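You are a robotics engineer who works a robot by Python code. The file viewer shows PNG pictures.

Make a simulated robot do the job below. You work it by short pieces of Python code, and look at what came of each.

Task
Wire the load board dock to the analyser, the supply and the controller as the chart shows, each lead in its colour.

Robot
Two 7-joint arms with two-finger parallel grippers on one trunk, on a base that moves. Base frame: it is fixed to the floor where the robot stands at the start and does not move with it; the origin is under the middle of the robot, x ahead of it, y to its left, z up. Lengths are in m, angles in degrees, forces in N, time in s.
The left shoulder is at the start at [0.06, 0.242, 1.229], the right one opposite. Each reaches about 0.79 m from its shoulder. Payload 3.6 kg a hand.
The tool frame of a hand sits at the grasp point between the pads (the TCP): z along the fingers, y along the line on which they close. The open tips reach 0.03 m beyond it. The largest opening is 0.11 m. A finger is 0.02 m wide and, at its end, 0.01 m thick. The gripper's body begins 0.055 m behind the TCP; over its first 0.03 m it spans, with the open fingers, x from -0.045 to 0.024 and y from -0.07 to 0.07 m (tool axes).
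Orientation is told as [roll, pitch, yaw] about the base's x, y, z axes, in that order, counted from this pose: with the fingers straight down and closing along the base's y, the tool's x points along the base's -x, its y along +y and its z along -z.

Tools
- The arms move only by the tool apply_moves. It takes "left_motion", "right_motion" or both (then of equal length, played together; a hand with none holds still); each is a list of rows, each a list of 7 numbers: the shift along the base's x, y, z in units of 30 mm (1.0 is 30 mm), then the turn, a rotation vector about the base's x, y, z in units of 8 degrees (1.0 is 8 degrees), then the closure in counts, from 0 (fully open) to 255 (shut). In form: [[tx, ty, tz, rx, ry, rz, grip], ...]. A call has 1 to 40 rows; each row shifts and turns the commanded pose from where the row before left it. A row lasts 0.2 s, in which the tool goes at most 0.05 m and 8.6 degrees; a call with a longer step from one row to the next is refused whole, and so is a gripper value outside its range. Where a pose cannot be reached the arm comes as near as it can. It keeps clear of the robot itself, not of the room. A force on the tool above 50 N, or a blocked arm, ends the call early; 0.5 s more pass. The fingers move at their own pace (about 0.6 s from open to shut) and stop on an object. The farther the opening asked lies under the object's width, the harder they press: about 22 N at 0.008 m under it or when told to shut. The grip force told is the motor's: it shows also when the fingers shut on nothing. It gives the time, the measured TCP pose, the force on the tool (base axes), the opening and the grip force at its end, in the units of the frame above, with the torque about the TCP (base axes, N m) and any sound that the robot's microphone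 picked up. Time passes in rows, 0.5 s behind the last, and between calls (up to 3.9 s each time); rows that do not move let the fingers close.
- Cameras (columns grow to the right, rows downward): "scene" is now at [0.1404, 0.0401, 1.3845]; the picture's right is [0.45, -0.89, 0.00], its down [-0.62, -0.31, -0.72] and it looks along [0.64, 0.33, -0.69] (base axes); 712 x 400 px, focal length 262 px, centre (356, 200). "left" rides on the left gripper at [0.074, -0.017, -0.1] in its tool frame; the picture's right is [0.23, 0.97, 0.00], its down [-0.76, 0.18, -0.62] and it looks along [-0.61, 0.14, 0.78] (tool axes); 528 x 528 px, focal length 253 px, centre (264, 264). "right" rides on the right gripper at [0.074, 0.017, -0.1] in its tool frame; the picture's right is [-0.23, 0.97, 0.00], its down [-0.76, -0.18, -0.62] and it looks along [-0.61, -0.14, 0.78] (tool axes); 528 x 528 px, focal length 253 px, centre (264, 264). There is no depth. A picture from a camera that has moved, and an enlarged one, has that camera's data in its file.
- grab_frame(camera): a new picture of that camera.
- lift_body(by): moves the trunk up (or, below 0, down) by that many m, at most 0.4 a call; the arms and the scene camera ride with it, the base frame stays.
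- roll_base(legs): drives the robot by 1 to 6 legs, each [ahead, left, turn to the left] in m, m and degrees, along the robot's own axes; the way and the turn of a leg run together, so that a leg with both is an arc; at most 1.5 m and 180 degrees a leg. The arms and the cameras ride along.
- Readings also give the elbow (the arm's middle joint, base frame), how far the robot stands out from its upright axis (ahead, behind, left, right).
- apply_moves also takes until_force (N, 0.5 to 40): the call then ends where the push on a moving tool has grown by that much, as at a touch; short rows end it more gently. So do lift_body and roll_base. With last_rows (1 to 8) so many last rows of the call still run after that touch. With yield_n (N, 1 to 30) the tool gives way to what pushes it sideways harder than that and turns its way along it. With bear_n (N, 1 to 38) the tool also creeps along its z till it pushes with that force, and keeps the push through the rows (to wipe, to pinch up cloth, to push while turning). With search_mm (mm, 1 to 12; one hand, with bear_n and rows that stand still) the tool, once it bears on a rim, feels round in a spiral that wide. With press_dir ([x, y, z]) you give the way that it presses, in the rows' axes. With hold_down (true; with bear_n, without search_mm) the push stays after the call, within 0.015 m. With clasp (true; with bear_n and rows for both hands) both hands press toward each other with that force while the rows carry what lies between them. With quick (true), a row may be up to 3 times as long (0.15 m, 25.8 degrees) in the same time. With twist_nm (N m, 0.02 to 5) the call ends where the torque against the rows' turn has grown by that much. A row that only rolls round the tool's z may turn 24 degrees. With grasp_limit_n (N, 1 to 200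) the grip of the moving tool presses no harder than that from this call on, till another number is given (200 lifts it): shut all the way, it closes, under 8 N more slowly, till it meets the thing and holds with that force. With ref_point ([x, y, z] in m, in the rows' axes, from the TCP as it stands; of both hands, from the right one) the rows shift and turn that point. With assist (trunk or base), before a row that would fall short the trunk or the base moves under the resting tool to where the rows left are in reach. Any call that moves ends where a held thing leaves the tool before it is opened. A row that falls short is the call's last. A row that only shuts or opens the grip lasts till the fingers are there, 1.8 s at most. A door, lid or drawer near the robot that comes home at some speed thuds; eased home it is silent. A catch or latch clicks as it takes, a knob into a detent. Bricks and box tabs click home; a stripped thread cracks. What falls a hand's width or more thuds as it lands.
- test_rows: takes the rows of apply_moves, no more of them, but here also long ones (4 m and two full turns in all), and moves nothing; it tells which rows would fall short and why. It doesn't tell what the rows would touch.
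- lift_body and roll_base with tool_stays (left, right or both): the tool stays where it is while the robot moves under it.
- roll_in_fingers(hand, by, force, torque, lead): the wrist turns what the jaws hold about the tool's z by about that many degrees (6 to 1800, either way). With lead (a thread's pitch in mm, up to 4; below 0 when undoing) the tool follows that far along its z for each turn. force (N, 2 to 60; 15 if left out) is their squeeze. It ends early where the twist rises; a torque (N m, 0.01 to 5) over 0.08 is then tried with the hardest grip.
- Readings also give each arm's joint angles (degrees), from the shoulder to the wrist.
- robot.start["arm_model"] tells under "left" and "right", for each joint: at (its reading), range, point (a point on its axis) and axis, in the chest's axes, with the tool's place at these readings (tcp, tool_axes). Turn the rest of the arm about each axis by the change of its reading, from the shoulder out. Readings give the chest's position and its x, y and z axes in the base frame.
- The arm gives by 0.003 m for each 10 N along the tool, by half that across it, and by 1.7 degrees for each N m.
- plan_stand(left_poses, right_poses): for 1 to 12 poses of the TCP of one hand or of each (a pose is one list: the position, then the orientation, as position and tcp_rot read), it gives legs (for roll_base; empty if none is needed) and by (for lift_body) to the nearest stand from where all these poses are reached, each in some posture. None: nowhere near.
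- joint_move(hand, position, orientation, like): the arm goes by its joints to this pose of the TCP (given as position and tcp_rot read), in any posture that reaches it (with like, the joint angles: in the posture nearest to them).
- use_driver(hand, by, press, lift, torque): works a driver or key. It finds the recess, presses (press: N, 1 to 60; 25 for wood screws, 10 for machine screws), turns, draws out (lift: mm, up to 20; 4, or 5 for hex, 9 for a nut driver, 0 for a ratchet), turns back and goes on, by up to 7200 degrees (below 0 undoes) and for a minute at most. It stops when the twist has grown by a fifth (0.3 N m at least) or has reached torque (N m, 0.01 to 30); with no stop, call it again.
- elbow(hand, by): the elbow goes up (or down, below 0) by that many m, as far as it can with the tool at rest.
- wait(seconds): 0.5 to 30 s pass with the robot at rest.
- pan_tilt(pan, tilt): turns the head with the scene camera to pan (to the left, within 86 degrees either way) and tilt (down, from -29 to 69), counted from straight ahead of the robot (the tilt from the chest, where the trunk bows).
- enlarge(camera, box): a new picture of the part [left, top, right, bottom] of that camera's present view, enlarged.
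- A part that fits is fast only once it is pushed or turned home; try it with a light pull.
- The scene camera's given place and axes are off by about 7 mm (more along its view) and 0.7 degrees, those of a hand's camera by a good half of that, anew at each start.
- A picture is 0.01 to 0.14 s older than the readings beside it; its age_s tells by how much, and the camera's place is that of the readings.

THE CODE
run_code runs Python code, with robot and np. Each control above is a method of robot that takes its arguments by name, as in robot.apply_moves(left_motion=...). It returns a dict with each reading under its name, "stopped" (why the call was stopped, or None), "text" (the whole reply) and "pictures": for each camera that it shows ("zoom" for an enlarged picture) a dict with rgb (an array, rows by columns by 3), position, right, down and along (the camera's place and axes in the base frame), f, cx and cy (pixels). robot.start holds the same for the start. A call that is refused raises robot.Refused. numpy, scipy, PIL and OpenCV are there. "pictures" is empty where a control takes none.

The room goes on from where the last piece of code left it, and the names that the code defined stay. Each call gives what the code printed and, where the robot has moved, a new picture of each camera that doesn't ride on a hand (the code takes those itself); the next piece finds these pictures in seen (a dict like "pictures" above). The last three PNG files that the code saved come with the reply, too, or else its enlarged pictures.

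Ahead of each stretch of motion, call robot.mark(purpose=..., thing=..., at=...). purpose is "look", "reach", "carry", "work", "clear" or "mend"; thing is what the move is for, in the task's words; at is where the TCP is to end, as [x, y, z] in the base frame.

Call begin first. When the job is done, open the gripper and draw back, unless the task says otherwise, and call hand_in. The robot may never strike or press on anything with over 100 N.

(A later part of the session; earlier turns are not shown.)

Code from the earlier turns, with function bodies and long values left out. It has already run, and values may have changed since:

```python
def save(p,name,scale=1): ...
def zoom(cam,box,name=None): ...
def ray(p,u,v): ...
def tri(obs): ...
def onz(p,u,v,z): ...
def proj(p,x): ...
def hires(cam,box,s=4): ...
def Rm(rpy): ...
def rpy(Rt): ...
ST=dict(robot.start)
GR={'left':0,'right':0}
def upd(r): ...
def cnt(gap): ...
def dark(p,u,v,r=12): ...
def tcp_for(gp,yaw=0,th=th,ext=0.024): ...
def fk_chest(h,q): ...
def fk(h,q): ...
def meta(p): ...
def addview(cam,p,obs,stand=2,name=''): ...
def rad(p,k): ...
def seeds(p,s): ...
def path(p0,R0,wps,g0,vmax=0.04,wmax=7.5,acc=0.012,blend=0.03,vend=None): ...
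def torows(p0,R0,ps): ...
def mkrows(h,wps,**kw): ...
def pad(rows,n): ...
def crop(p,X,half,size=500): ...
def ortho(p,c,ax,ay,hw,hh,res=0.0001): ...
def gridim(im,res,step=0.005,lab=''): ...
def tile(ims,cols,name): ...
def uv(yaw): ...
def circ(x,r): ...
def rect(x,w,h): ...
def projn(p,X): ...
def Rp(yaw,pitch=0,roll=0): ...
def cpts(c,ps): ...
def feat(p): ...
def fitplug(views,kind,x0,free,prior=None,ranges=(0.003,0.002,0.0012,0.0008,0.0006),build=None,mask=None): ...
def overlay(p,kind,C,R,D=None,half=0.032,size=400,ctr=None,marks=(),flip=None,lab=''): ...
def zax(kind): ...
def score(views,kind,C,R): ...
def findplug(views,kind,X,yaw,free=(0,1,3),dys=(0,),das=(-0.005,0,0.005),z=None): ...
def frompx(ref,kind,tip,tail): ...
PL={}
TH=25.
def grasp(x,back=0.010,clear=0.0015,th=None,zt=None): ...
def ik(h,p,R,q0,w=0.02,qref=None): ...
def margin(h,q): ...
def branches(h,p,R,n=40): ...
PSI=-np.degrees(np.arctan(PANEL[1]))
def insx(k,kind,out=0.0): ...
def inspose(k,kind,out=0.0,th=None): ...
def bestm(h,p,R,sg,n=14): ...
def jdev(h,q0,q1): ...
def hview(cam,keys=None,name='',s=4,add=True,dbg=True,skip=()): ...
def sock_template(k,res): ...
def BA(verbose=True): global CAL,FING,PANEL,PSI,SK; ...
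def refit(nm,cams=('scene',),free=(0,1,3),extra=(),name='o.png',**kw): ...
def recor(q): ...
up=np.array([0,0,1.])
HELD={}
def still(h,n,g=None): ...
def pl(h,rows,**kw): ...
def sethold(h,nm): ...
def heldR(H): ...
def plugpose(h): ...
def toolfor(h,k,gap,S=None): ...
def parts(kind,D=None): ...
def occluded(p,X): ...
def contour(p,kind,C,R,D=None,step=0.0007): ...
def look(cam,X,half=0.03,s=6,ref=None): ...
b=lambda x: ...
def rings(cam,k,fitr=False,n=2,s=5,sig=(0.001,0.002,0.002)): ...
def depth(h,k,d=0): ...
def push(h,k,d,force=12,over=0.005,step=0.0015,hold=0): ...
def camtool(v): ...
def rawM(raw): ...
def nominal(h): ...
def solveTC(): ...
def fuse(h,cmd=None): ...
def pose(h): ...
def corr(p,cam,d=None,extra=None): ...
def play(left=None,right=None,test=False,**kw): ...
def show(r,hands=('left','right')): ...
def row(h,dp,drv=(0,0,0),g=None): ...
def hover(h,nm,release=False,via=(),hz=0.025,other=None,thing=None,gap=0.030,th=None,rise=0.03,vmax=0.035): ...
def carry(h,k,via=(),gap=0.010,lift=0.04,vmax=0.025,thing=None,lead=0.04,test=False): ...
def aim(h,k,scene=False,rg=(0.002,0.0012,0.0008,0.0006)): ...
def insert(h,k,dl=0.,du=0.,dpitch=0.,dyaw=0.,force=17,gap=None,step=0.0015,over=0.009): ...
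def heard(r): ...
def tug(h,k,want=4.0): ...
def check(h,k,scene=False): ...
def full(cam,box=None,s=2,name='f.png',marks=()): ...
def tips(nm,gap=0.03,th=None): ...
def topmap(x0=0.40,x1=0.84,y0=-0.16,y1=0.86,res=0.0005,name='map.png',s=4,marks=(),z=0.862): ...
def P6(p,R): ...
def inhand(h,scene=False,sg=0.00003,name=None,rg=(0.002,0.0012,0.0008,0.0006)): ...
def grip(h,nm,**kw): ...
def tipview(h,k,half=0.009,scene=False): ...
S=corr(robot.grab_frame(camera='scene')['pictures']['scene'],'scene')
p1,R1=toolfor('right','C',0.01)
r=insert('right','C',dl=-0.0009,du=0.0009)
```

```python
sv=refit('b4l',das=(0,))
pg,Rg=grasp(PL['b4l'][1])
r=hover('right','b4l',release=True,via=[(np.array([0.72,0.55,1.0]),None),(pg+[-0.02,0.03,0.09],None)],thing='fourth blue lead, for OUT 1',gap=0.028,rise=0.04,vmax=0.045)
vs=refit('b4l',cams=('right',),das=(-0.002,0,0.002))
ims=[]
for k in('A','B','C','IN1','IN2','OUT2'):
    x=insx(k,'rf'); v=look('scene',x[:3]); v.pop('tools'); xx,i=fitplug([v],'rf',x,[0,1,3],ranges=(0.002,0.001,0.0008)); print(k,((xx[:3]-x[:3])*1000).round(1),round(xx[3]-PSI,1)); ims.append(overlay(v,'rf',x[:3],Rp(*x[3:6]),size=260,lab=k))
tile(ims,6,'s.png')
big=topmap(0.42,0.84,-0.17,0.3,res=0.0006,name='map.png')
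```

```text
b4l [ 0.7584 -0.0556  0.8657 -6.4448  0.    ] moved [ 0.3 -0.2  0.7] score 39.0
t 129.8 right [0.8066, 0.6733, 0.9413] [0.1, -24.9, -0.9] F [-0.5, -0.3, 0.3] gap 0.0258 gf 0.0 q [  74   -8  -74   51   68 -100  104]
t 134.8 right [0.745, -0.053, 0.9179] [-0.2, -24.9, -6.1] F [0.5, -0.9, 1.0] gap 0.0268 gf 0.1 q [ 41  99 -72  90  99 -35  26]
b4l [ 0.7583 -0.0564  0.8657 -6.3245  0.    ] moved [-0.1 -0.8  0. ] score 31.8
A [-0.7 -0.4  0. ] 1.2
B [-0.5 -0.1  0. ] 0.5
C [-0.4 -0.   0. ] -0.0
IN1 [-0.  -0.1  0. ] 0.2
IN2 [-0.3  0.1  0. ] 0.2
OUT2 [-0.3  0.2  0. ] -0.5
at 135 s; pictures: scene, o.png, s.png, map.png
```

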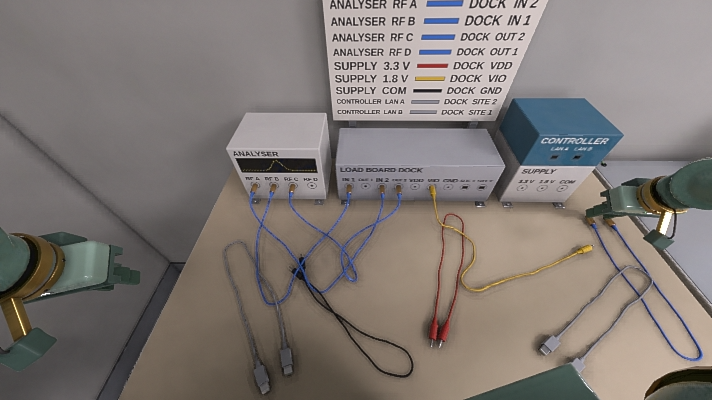

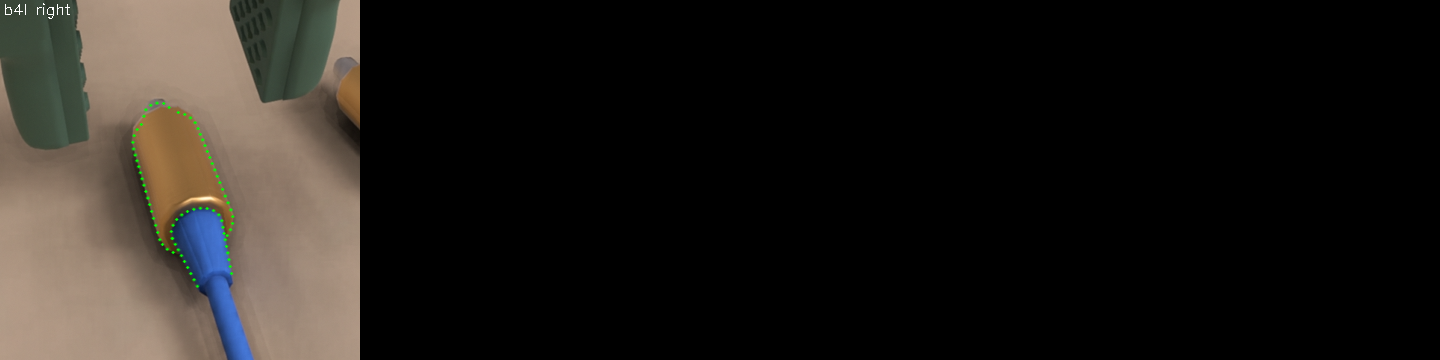

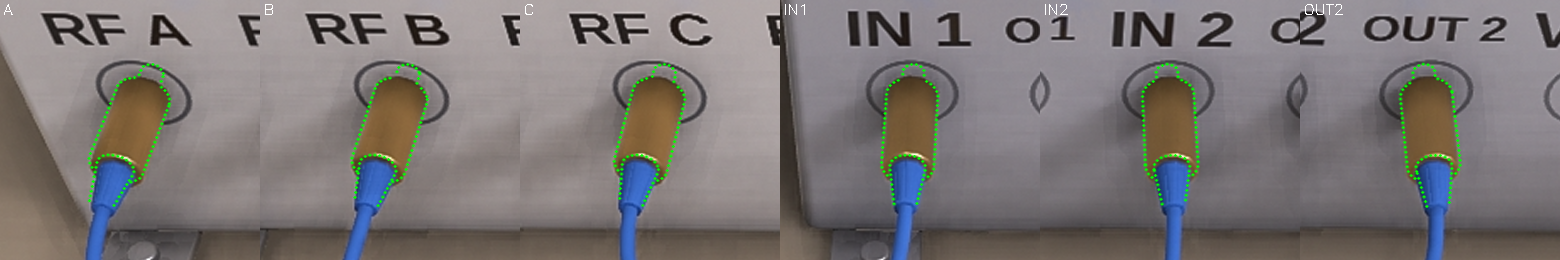

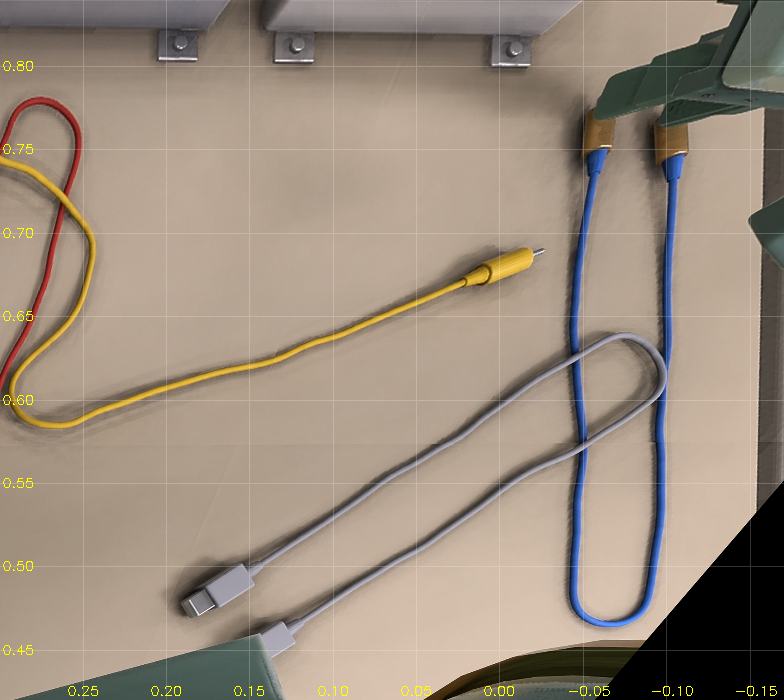

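```python
r=grip('right','b4l')
if 0.008<r['right_finger_gap']<0.0135:
    p0,R0=pose('right'); p1,R1=toolfor('right','OUT1',0.01)
    robot.mark(purpose='carry',thing='blue lead out from under the grey one, to dock OUT 1',at=list(map(float,p1)))
    rows=mkrows('right',[(p0+up*0.03,R0,255),(np.array([0.70,-0.18,1.0]),Rm([0,-TH,-22]),255),(np.array([0.66,-0.19,1.09]),Rm([0,-35,-22]),255)],vmax=0.03,acc=0.008)
    t=pl('right',rows,test=True)
    if 'every row' in t['text']: pl('right',rows)
    big=topmap(0.42,0.84,-0.25,0.3,res=0.0006,name='map.png')
```

```text
t 136.5 right [0.7445, -0.0548, 0.8919] [0.0, -24.8, -6.7] F [-0.3, 0.9, 0.8] gap 0.012 gf 22.0 q [ 40  96 -73  88  96 -32  27]
held {'nm': 'b4l', 'kind': 'rf', 'c': array([-0.0014,  0.    ,  0.0299]), 'th': np.float64(24.9068021134595), 'yaw': 0.0, 'roll': 0.0, 'c0': array([-0.0014,  0.    ,  0.0299]), 'th0': np.float64(24.9068021134595)}
ref c0 [-1.25 -0.34 29.85] yaw -0.5
in hand: shift mm [-0.16  0.06 -0.08] tip down by 1.0 deg, yaw -0.2 roll 0.0 score 40.3 sd [0.02 0.16 0.19] [0.63 1.  ]
13 rows: every row is in reach
t 139.7 right [0.6594, -0.1896, 1.0891] [0.2, -35.3, -21.9] F [0.0, 0.0, 0.9] gap 0.012 gf 22.0 q [ 54 125 -77  90 124 -39  10]
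at 140 s; pictures: scene, map.png
```

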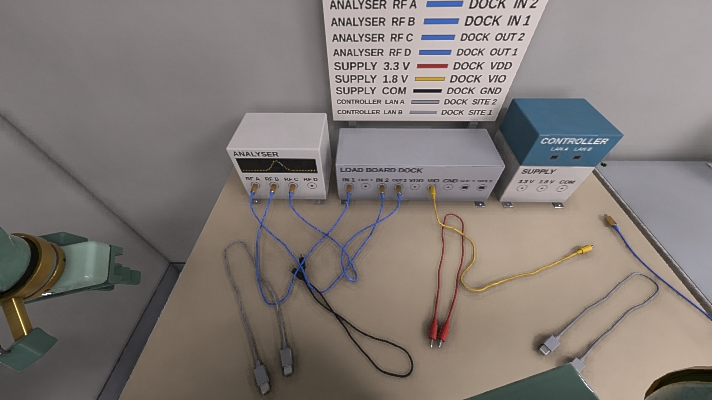

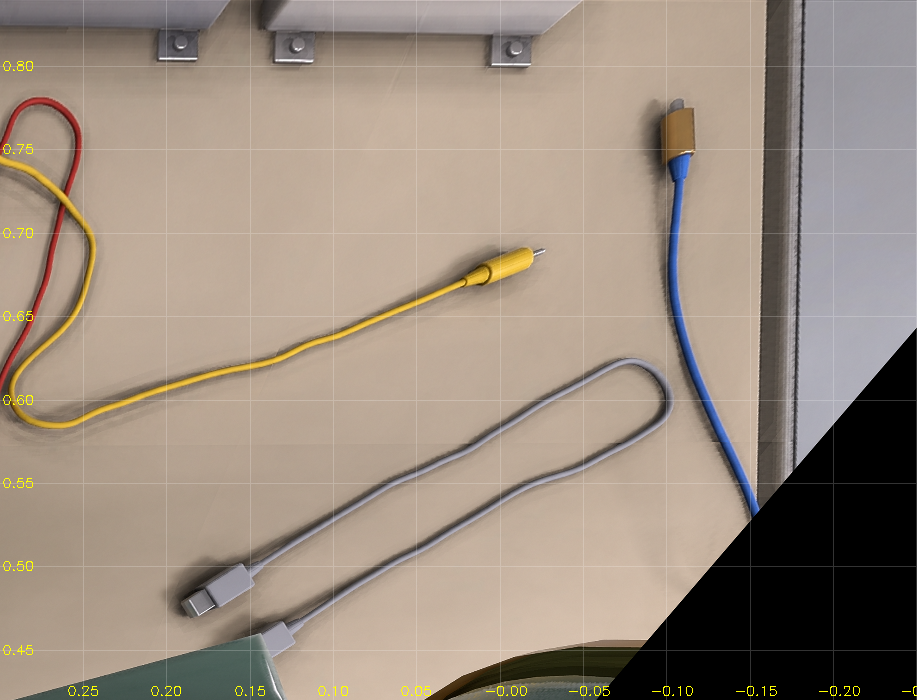

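```python
p1,R1=toolfor('right','OUT1',0.01)
via=[(np.array([0.68,-0.08,1.22]),Rm([0,-50,-12])),(np.array([0.70,0.22,1.20]),Rm([0,-50,0])),(np.array([0.72,0.45,1.04]),Rm([0,-30,0]))]
t=carry('right','OUT1',lift=0.0,via=via,vmax=0.035,test=True)
if 'every row' in t['text']:
    carry('right','OUT1',lift=0.0,via=via,vmax=0.035); e=aim('right','OUT1')
```

```text
32 rows: right hand would fall short: row 15, 16, 17, 18, 19 (row 15: joint 4 at its end (1 is at the shoulder); short by 0.034 m and 1.0 degrees; another posture of the arm reaches the last pose; with assist the robot looks for a place from which the rows are in reach)
at 140 s; pictures: scene
```

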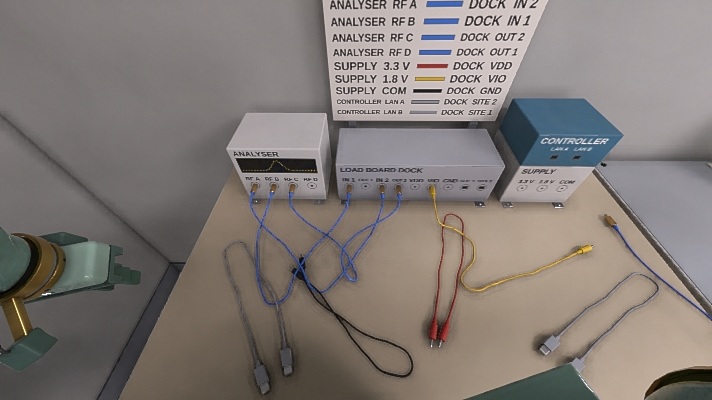

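```python
via=[(np.array([0.71,-0.08,1.21]),Rm([0,-42,-12])),(np.array([0.765,0.20,1.18]),Rm([0,-42,0])),(np.array([0.73,0.45,1.03]),Rm([0,-30,0]))]
t=carry('right','OUT1',lift=0.0,via=via,vmax=0.035,test=True)
if 'every row' in t['text']:
    carry('right','OUT1',lift=0.0,via=via,vmax=0.035); e=aim('right','OUT1')
```

```text
32 rows: every row is in reach
t 147.0 right [0.7828, 0.491, 0.9411] [0.0, -24.9, -0.7] F [-0.5, -0.4, 0.0] gap 0.012 gf 22.0 q [  57   25  -60   99   72 -120  112]
rings {'OUT1': 19, 'IN1': 49, 'IN2': 17, 'OUT2': 45} shift mm [ 0.65 -0.51 -0.42] sd [0.19 0.07 0.1 ] r 10.88 med 0.30
in hand: shift mm [-0.08  0.   -0.05] tip down by 1.4 deg, yaw -0.4 roll 0.0 score 43.2 sd [0.02 0.17 0.16] [0.62 0.8 ]
  less reference: shift [ 0.08 -0.06  0.04] tip up 0.4
tip past panel -10.6 of 9.0 mm; left 0.2 up 0.6
  plug pitch 0.4 yaw -0.2
at 147 s; pictures: scene, o.png
```

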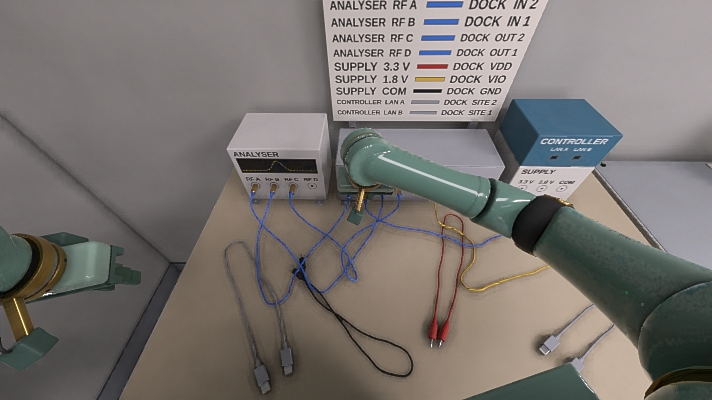

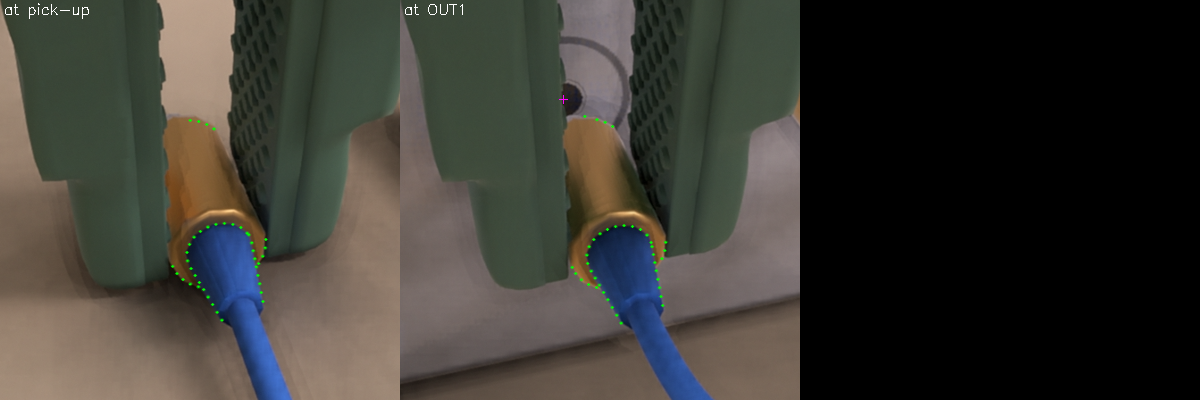

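```python
r=insert('right','OUT1',dl=-0.0003,du=-0.0002,force=16)
if heard(r): tug('right','OUT1',4.0)
e=aim('right','OUT1')
big=topmap(0.42,0.84,-0.2,0.4,res=0.0006,name='map.png')
```

```text
t 150.9 right [0.8021, 0.4907, 0.9414] [-0.3, -24.4, -1.1] F [-5.8, -2.3, 0.0] gap 0.012 gf 21.8 q [  58   24  -59   94   72 -118  108]
  > heard: snap
  > stopped in row 16 (right hand): the force on the tool changed by as much as was asked; the commanded pose now lies on the row's line, as far along as the tool got
17 rows
t 151.9 right [0.8018, 0.4907, 0.9411] [-0.2, -24.9, -1.0] F [3.9, -0.8, 0.6] gap 0.012 gf 22.1 q [  58   24  -59   95   71 -118  109]
rings {'OUT1': 11, 'IN1': 50, 'IN2': 35, 'OUT2': 50} shift mm [ 1.09 -0.85  0.12] sd [0.15 0.07 0.09] r 10.88 med 0.15
in hand: shift mm [-0.13  0.05 -0.07] tip down by 2.0 deg, yaw 0.1 roll 0.0 score 42.1 sd [0.02 0.16 0.17] [0.63 0.88]
  less reference: shift [ 0.03 -0.01  0.01] tip up 1.0
tip past panel 7.8 of 9.0 mm; left -0.0 up 0.6
  plug pitch 1.0 yaw -0.1
at 152 s; pictures: scene, o.png, map.png
```

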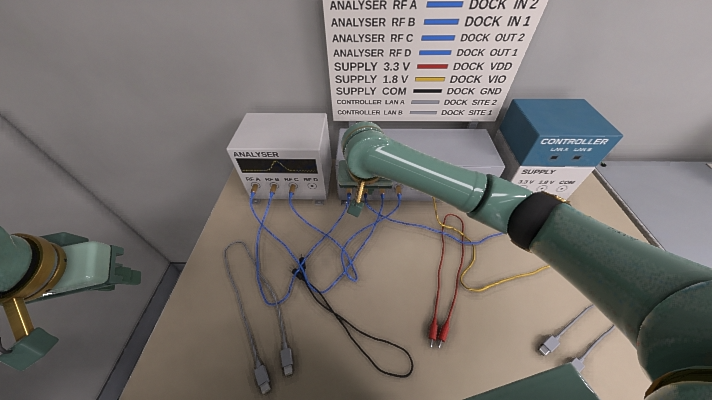

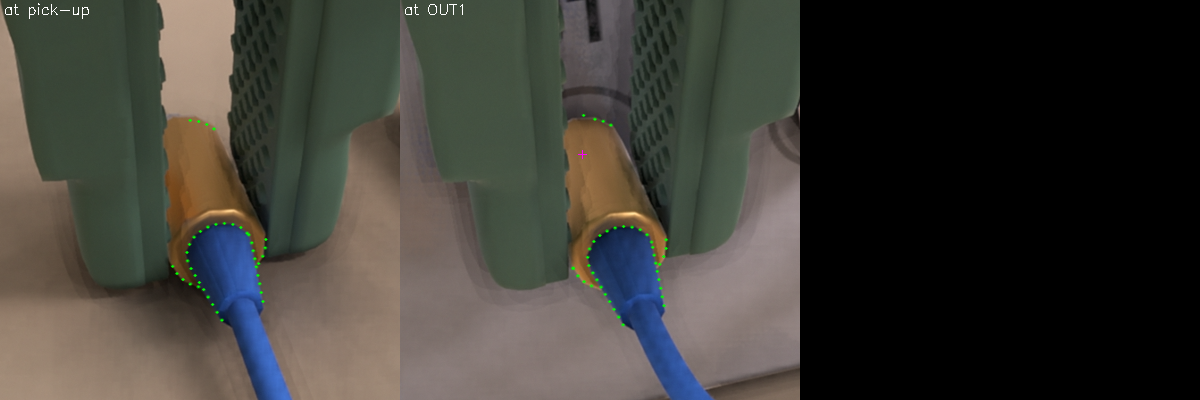

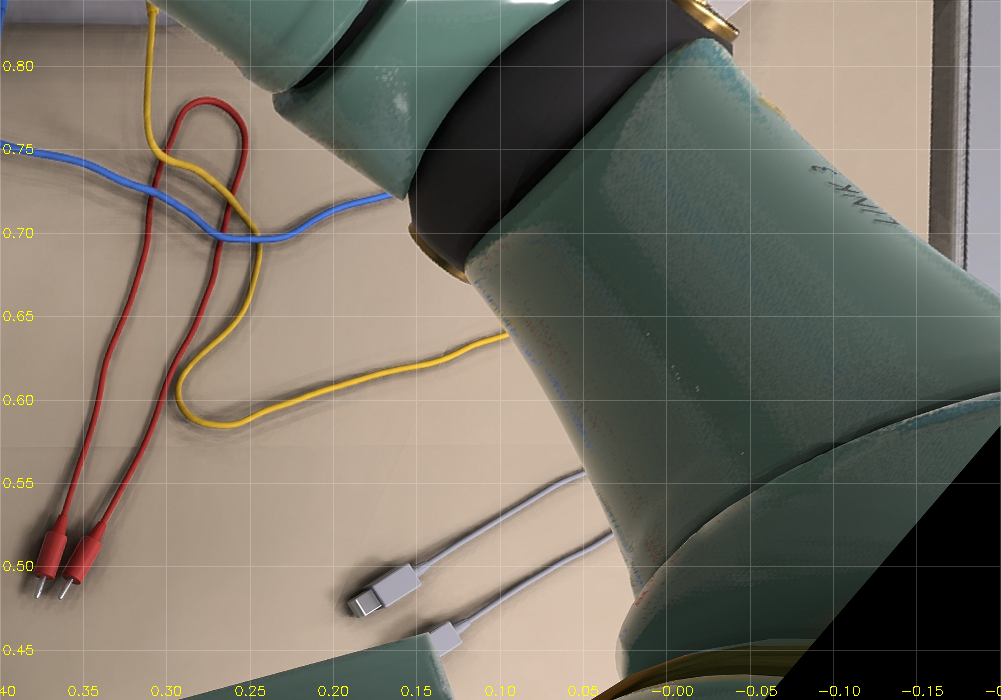

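```python
def release(h,thing='plug just seated',gap=0.026,rise=0.04):
    p0,R0=pose(h); p1=p0+up*rise-uv(PSI)[0]*0.012
    robot.mark(purpose='clear',thing=thing,at=list(map(float,p1)))
    pl(h,still(h,1,cnt(gap))); HELD.pop(h,None); p0,R0=pose(h); return [(p1,R0,GR[h])]
w=release('right','plug in dock OUT 1')
robot.mark(purpose='reach',thing='other plug of the fourth blue lead, for RF D',at=[0.755,-0.035,0.892])
r=pl('right',mkrows('right',w+[(np.array([0.735,0.30,1.0]),Rm([0,-TH,-15]),GR['right']),(np.array([0.735,-0.02,0.975]),Rm([0,-TH,-50]),cnt(0.028))],vmax=0.045,acc=0.01))
big=topmap(0.6,0.84,-0.15,0.15,res=0.0004,name='map.png',s=6)
q=full('right',[66,0,462,264],2)
```

```text
t 152.5 right [0.7989, 0.4912, 0.9405] [-0.2, -24.9, -1.0] F [0.4, 0.4, -0.2] gap 0.0258 gf 0.1 q [  58   24  -59   95   71 -118  109]
t 156.3 right [0.7329, -0.0209, 0.9753] [0.2, -24.7, -49.9] F [0.8, -0.9, 0.9] gap 0.0269 gf 0.0 q [ 31 101 -51 105  85 -68 105]
at 156 s; pictures: scene, map.png, f.png
```

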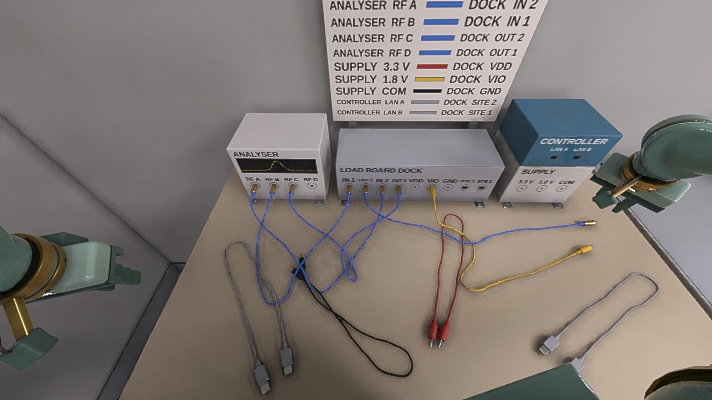

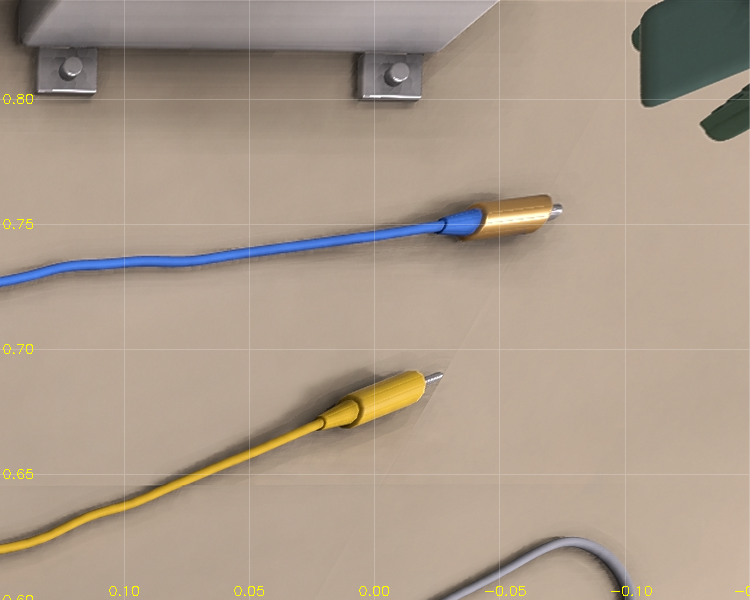

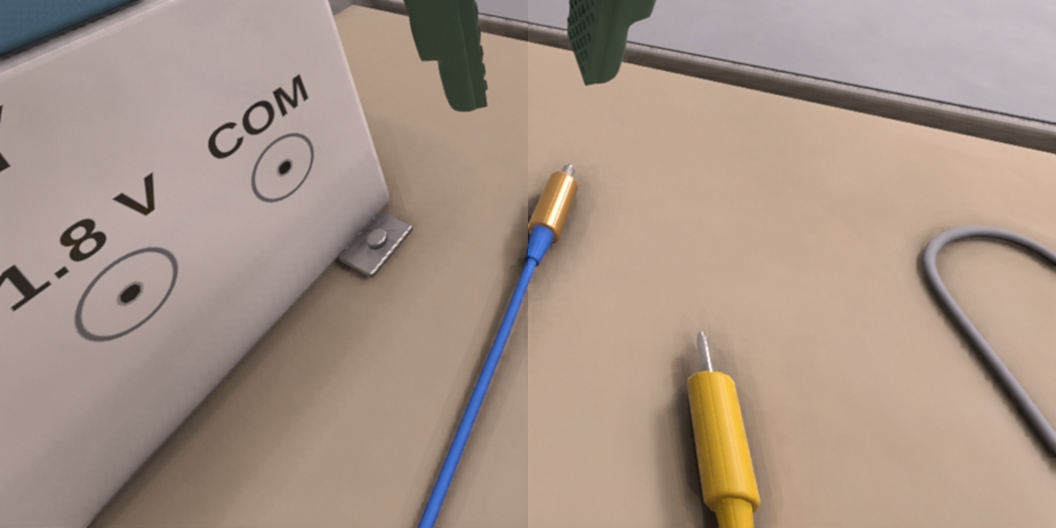

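```python
PL['b4r'][1][:4]=[0.752,-0.055,zax('rf'),-82]
sv=refit('b4r',cams=('scene','right'))
r=hover('right','b4r',thing='other plug of the fourth blue lead, for RF D',gap=0.028,vmax=0.02)
vs=refit('b4r',cams=('right',),das=(-0.002,0,0.002))
sc=look('scene',[0.79,-0.02,0.96],half=0.12); save(sc,'s.png')
```

```text
b4r [  0.7499  -0.0484   0.8657 -83.0749   0.    ] moved [-2.1  6.6  0. ] score 32.8
t 158.1 right [0.7486, -0.0348, 0.9182] [0.3, -25.0, -83.4] F [-0.3, 0.4, -0.1] gap 0.0269 gf 0.0 q [ 32  83 -46  89  86 -92 137]
b4r [  0.7492  -0.0487   0.8657 -83.0745   0.    ] moved [-0.7 -0.3  0. ] score 32.3
at 158 s; pictures: scene, o.png, s.png
```

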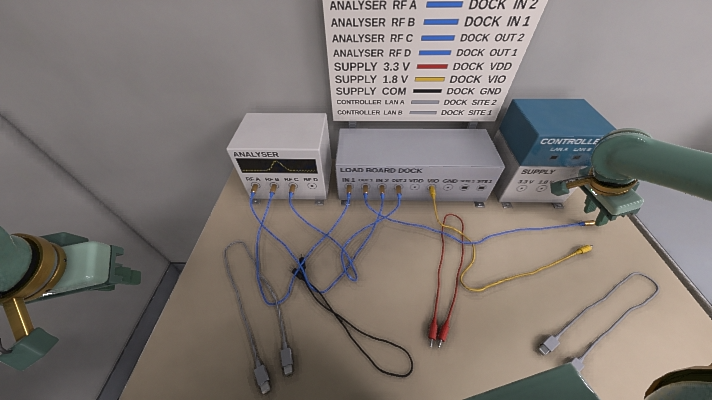

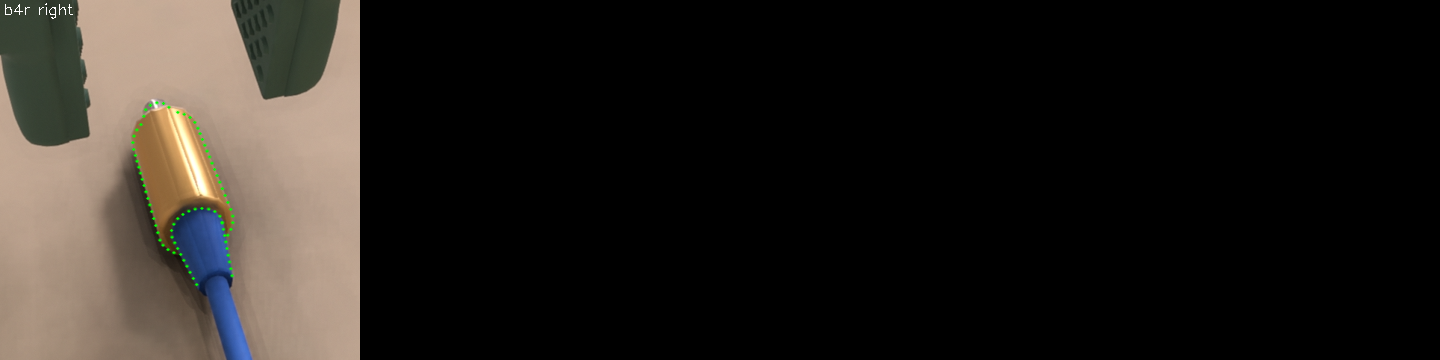

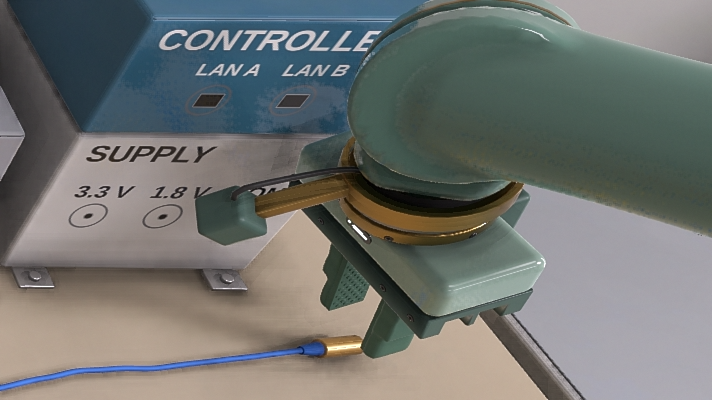

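```python
r=grip('right','b4r')
if 0.008<r['right_finger_gap']<0.0135:
    p0,R0=pose('right'); p1,R1=toolfor('right','D',0.01)
    via=[(p0+[-0.01,0.015,0.04],R0),(np.array([0.715,0.08,1.08]),Rm([0,-28,-60])),(np.array([0.76,0.33,1.17]),Rm([0,-38,-15])),(np.array([0.75,0.60,1.12]),Rm([0,-35,0]))]
    t=carry('right','D',lift=0.012,via=via,vmax=0.035,test=True)
    if 'every row' in t['text']:
        carry('right','D',lift=0.012,via=via,vmax=0.035); e=aim('right','D')
```

```text
t 159.8 right [0.7471, -0.0349, 0.8915] [-0.2, -24.9, -82.9] F [-0.4, 0.0, 0.4] gap 0.012 gf 22.5 q [ 31  80 -46  86  83 -90 136]
held {'nm': 'b4r', 'kind': 'rf', 'c': array([-0.0012,  0.    ,  0.0298]), 'th': np.float64(24.942925166927246), 'yaw': 0.0, 'roll': 0.0, 'c0': array([-0.0012,  0.    ,  0.0298]), 'th0': np.float64(24.942925166927246)}
ref c0 [-2.08 -0.44 30.2 ] yaw -0.6
in hand: shift mm [-0.4   0.24 -0.2 ] tip down by 2.3 deg, yaw 0.7 roll 0.0 score 36.6 sd [0.02 0.2  0.16] [0.76 0.81]
35 rows: every row is in reach
t 166.9 right [0.7833, 0.6278, 0.9397] [0.0, -25.1, -1.0] F [0.0, 0.2, 0.6] gap 0.012 gf 22.3 q [  73    4  -78   73   74 -107  115]
rings {'D': 19, 'C': 55, 'IN1': 53, 'B': 55} shift mm [ 0.99 -1.   -0.09] sd [0.14 0.05 0.08] r 10.88 med 0.18
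in hand: shift mm [-0.36  0.12 -0.2 ] tip down by 2.4 deg, yaw 0.2 roll 0.0 score 42.6 sd [0.02 0.17 0.19] [0.63 1.01]
  less reference: shift [ 0.04 -0.12  0.01] tip up 0.1
tip past panel -11.4 of 9.0 mm; left 1.4 up 0.0
  plug pitch 0.2 yaw 0.2
at 167 s; pictures: scene, o.png
```

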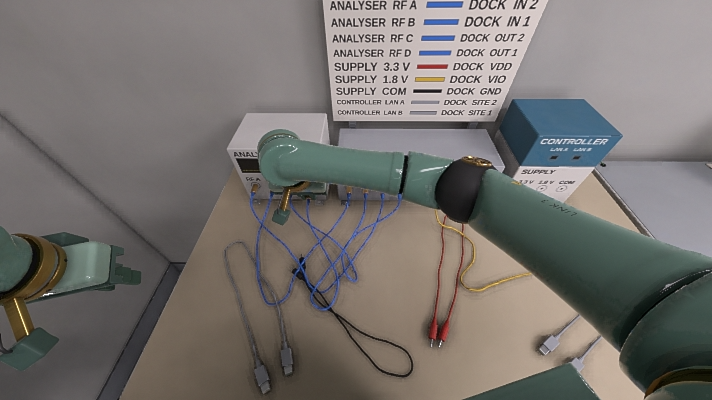

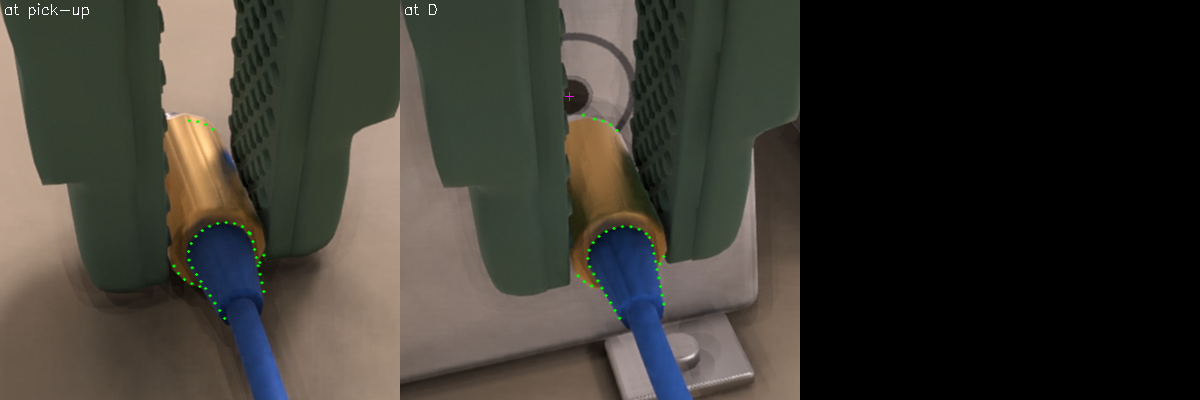

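```python
r=insert('right','D',dl=-0.0014,du=0.0003,force=16)
if heard(r): tug('right','D',4.0)
e=aim('right','D')
```

```text
t 170.7 right [0.8028, 0.6254, 0.9399] [-0.4, -24.7, -1.0] F [-5.5, -2.2, 1.3] gap 0.012 gf 21.9 q [  73    3  -77   67   73 -104  110]
  > heard: snap
  > stopped in row 16 (right hand): the force on the tool changed by as much as was asked; the commanded pose now lies on the row's line, as far along as the tool got
18 rows
t 171.8 right [0.8025, 0.6252, 0.9396] [0.2, -25.0, -1.3] F [3.1, 1.0, -1.3] gap 0.012 gf 22.3 q [  73    4  -77   68   72 -104  111]
rings {'D': 13, 'C': 54, 'IN1': 54, 'B': 56} shift mm [ 0.88 -0.88 -0.14] sd [0.12 0.06 0.08] r 10.88 med 0.16
in hand: shift mm [-0.46  0.22 -0.24] tip down by 2.8 deg, yaw 0.6 roll 0.0 score 42.2 sd [0.02 0.18 0.16] [0.64 0.83]
  less reference: shift [-0.06 -0.03 -0.04] tip up 0.5
tip past panel 8.2 of 9.0 mm; left 0.2 up 0.0
  plug pitch 0.6 yaw 0.5
at 172 s; pictures: scene, o.png
```

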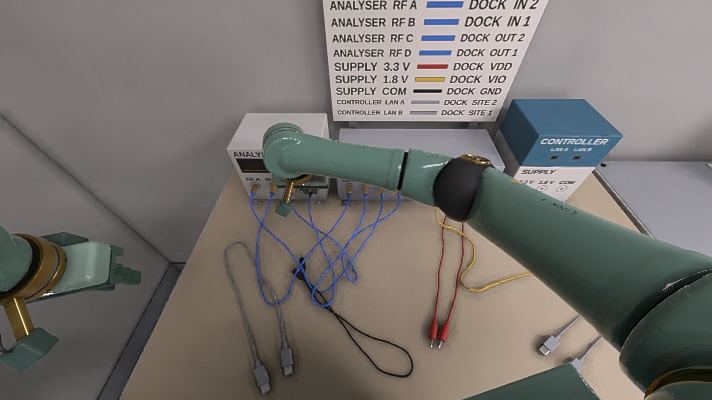

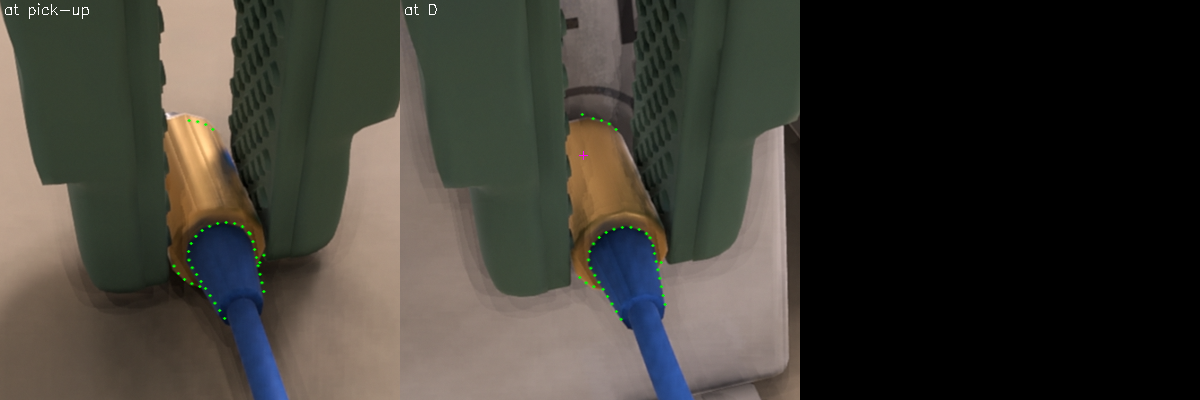

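```python
pg,Rg=grasp(PL['y2'][1])
r=hover('right','y2',release=True,via=[(np.array([0.735,0.50,1.0]),Rm([0,-TH,-8])),(pg+[0.01,0.05,0.085],Rm([0,-TH,-60]))],thing='other plug of the yellow lead, for 1.8 V',gap=0.028,rise=0.04,vmax=0.045)
vs=refit('y2',cams=('right',),das=(-0.004,0,0.004))
big=topmap(0.40,0.84,0.1,0.86,res=0.0005,name='map.png')
```

```text
t 172.4 right [0.8009, 0.6259, 0.9417] [0.1, -25.0, -1.2] F [-0.1, 0.1, 0.4] gap 0.0257 gf 0.0 q [  73    4  -77   68   73 -104  111]
t 176.8 right [0.6684, 0.0121, 0.9177] [-0.3, -25.1, -69.0] F [-0.8, 0.7, 0.1] gap 0.0281 gf 0.1 q [ 57  97 -83 115  77 -81 140]
y2 [  0.677   -0.0012   0.8657 -68.7123   0.    ] moved [ 2.  -3.1  0.5] score 33.7
at 177 s; pictures: scene, o.png, map.png
```

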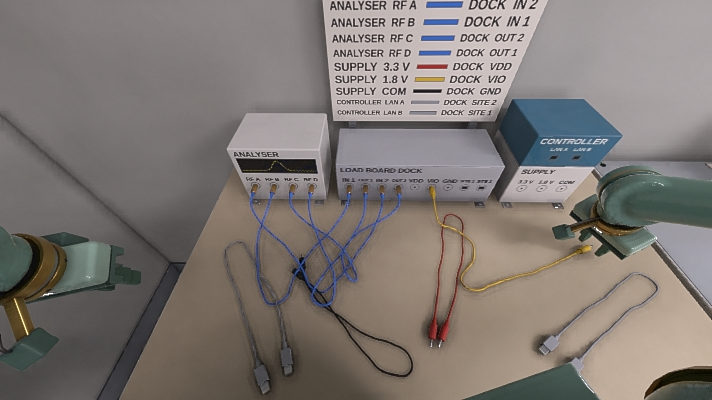

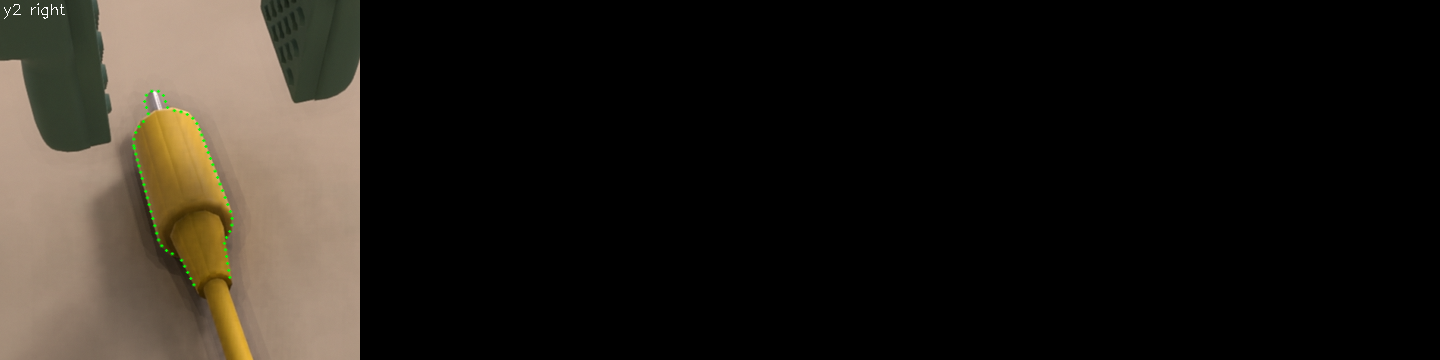

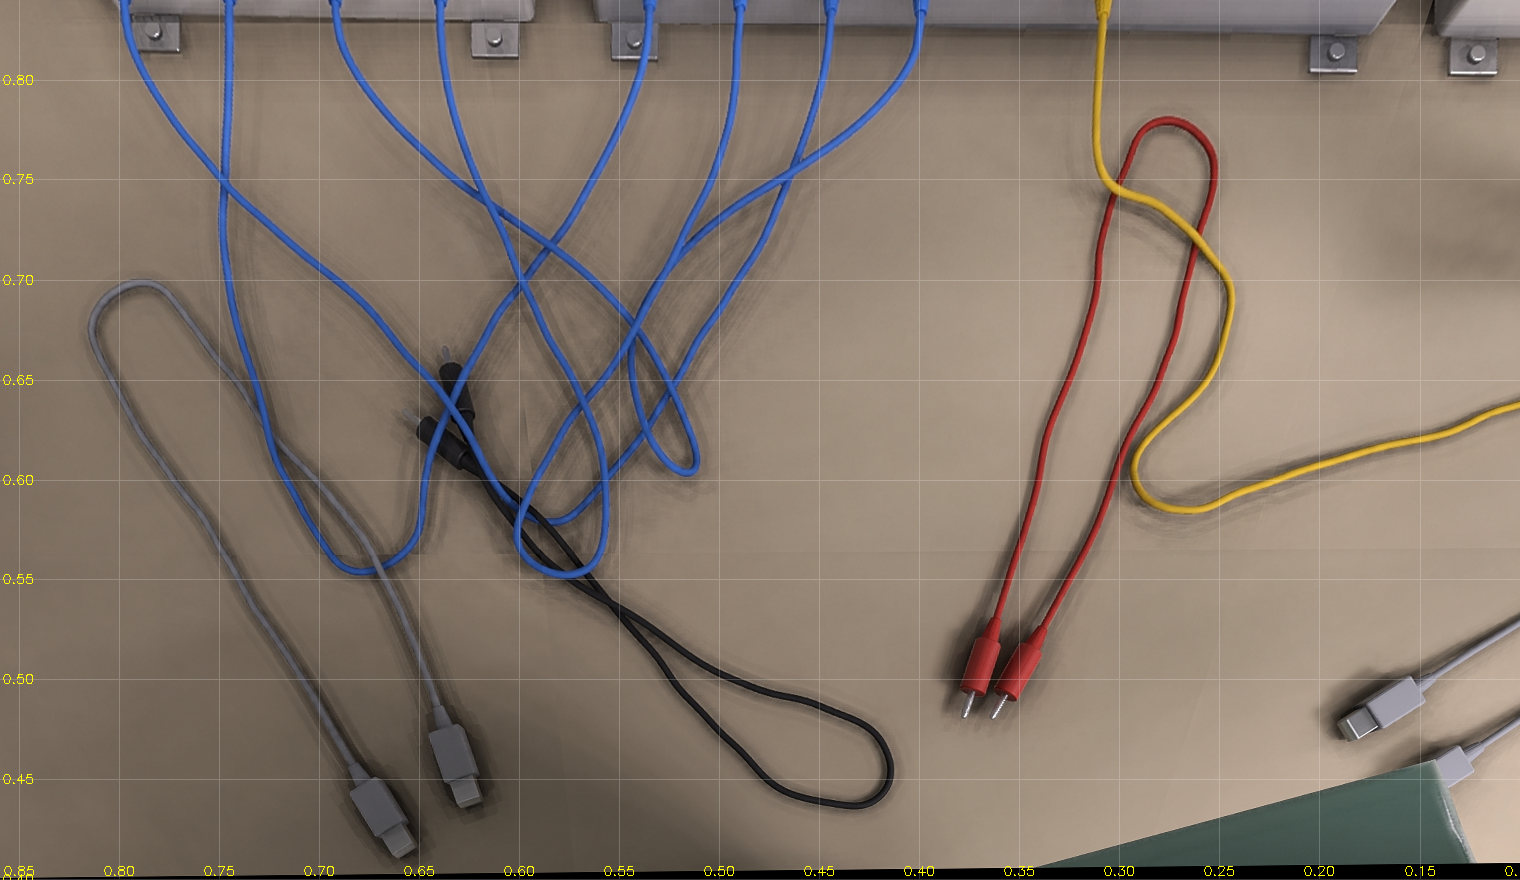

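```python
PL['y2'][1][:2]=[0.6766,-0.0002]
r=grip('right','y2')
if 0.008<r['right_finger_gap']<0.0135:
    carry('right','V18',gap=0.008,lift=0.04,lead=0.035); e=aim('right','V18',scene=True); tipview('right','V18',scene=True)
```

```text
t 178.6 right [0.6724, 0.0143, 0.8919] [-0.2, -24.9, -68.4] F [-0.8, 0.3, 0.6] gap 0.0119 gf 21.8 q [ 55  94 -85 112  73 -78 141]
held {'nm': 'y2', 'kind': 'ban', 'c': array([-0.0017,  0.    ,  0.03  ]), 'th': np.float64(25.00455935949374), 'yaw': 0.0, 'roll': 0.0, 'c0': array([-0.0017,  0.    ,  0.03  ]), 'th0': np.float64(25.00455935949374)}
ref c0 [-1.21 -0.36 29.79] yaw -0.3
in hand: shift mm [-0.17  0.19 -0.08] tip down by 2.3 deg, yaw 0.8 roll 0.0 score 33.4 sd [0.02 0.16 0.13] [0.63 1.1 ]
t 182.2 right [0.7713, 0.0592, 0.9411] [0.2, -24.9, -1.4] F [-1.0, -0.3, 0.2] gap 0.0114 gf 22.0 q [ 62  93 -81 103  83 -52  51]
rings {'V18': 20, 'V33': 72, 'COM': 44, 'LA': 0, 'LB': 1} shift mm [ 0.19 -1.44 -0.2 ] sd [0.18 0.06 0.1 ] r 10.88 med 0.26
in hand: shift mm [-0.07  0.08 -0.03] tip down by 0.3 deg, yaw -0.2 roll 0.0 score 44.7 sd [0.02 0.17 0.12] [0.62 0.93]
  less reference: shift [ 0.11 -0.11  0.05] tip up -2.0
tip past panel -8.1 of 14.0 mm; left 1.5 up -0.4
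  plug pitch -2.0 yaw -0.4
at 182 s; pictures: scene, o.png, t.png
```

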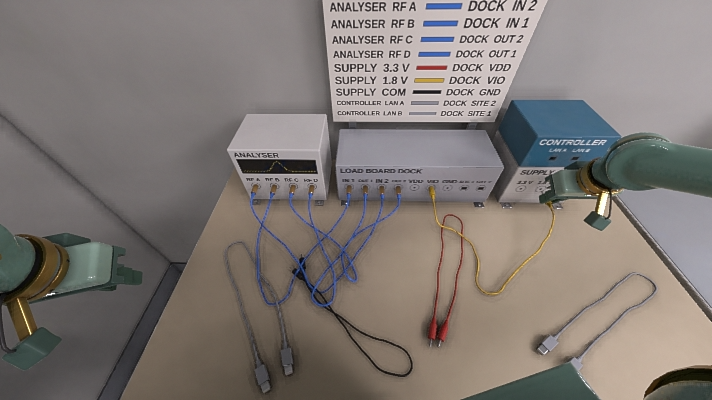

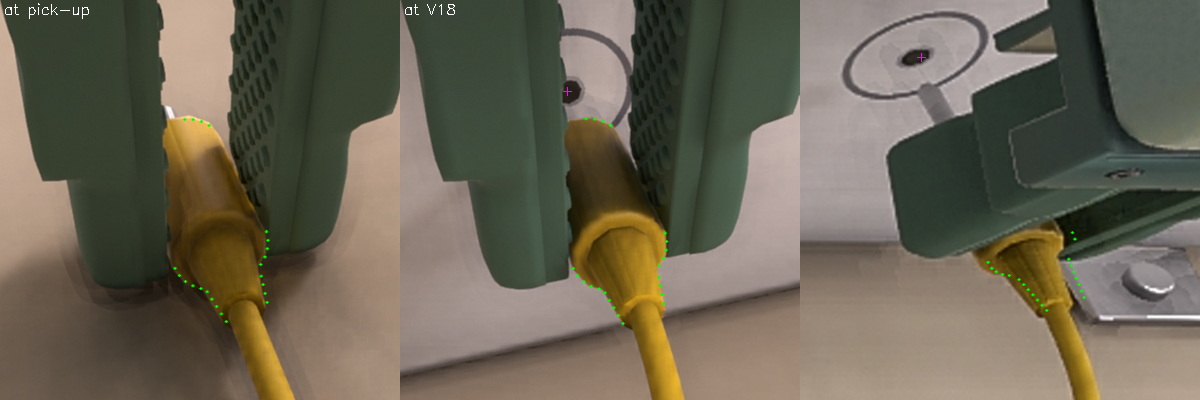

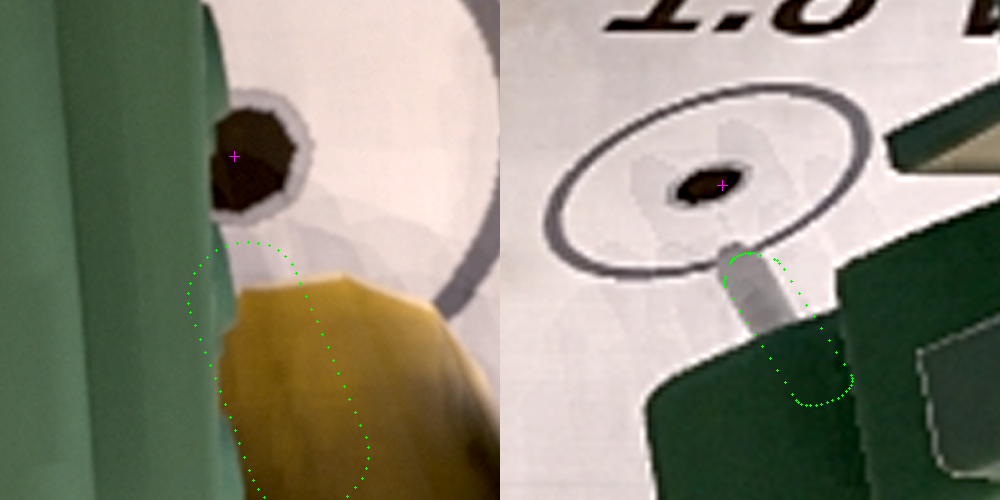

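```python
r=insert('right','V18',dl=-0.0014,du=-0.0001,force=16)
if heard(r): tug('right','V18',4.0)
e=aim('right','V18')
PL['rl'][1][:4]=[0.5045,0.3675,zax('ban'),163]; PL['rr'][1][:4]=[0.502,0.349,zax('ban'),150]
a_=refit('rl',name='a.png',das=(0,)); b_=refit('rr',name='b.png',das=(-0.002,0,0.002),dys=(-4,0,4))
x=PL['rl'][1]; y=PL['rr'][1]
tile([overlay(a_[0],'ban',x[:3],Rp(*x[3:6]),size=500,marks=tips('rl',0.018)),overlay(b_[0],'ban',y[:3],Rp(*y[3:6]),size=500,marks=tips('rr',0.018))],2,'c.png')
import os; os.remove('a.png'); os.remove('b.png')
```

```text
t 186.5 right [0.7929, 0.0581, 0.942] [0.0, -24.4, -0.9] F [-5.6, -1.6, 0.8] gap 0.0114 gf 22.5 q [ 63  89 -79  98  87 -55  48]
  > heard: snap
  > stopped in row 19 (right hand): the force on the tool changed by as much as was asked; the commanded pose now lies on the row's line, as far along as the tool got
20 rows
t 187.6 right [0.7926, 0.0583, 0.9416] [-0.1, -25.0, -1.0] F [3.2, -2.7, -0.5] gap 0.0114 gf 22.3 q [ 63  90 -79  99  85 -54  48]
rings {'V18': 11, 'V33': 72, 'COM': 72, 'LA': 0, 'LB': 0} shift mm [ 0.3  -0.8   0.68] sd [0.14 0.06 0.09] r 10.88 med 0.20
in hand: shift mm [-0.08  0.03 -0.04] tip down by 0.5 deg, yaw -0.3 roll 0.0 score 41.6 sd [0.02 0.17 0.13] [0.62 0.96]
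  less reference: shift [ 0.1  -0.16  0.04] tip up -1.8
tip past panel 13.3 of 14.0 mm; left -0.1 up -0.7
  plug pitch -1.7 yaw -0.4
rl [  0.5053   0.3707   0.8657 162.0352   0.    ] moved [0.8 3.2 0. ] score 31.8
rr [  0.5028   0.3522   0.8657 150.0299   0.    ] moved [0.8 3.2 0. ] score 35.0
at 188 s; pictures: scene, o.png, c.png
```

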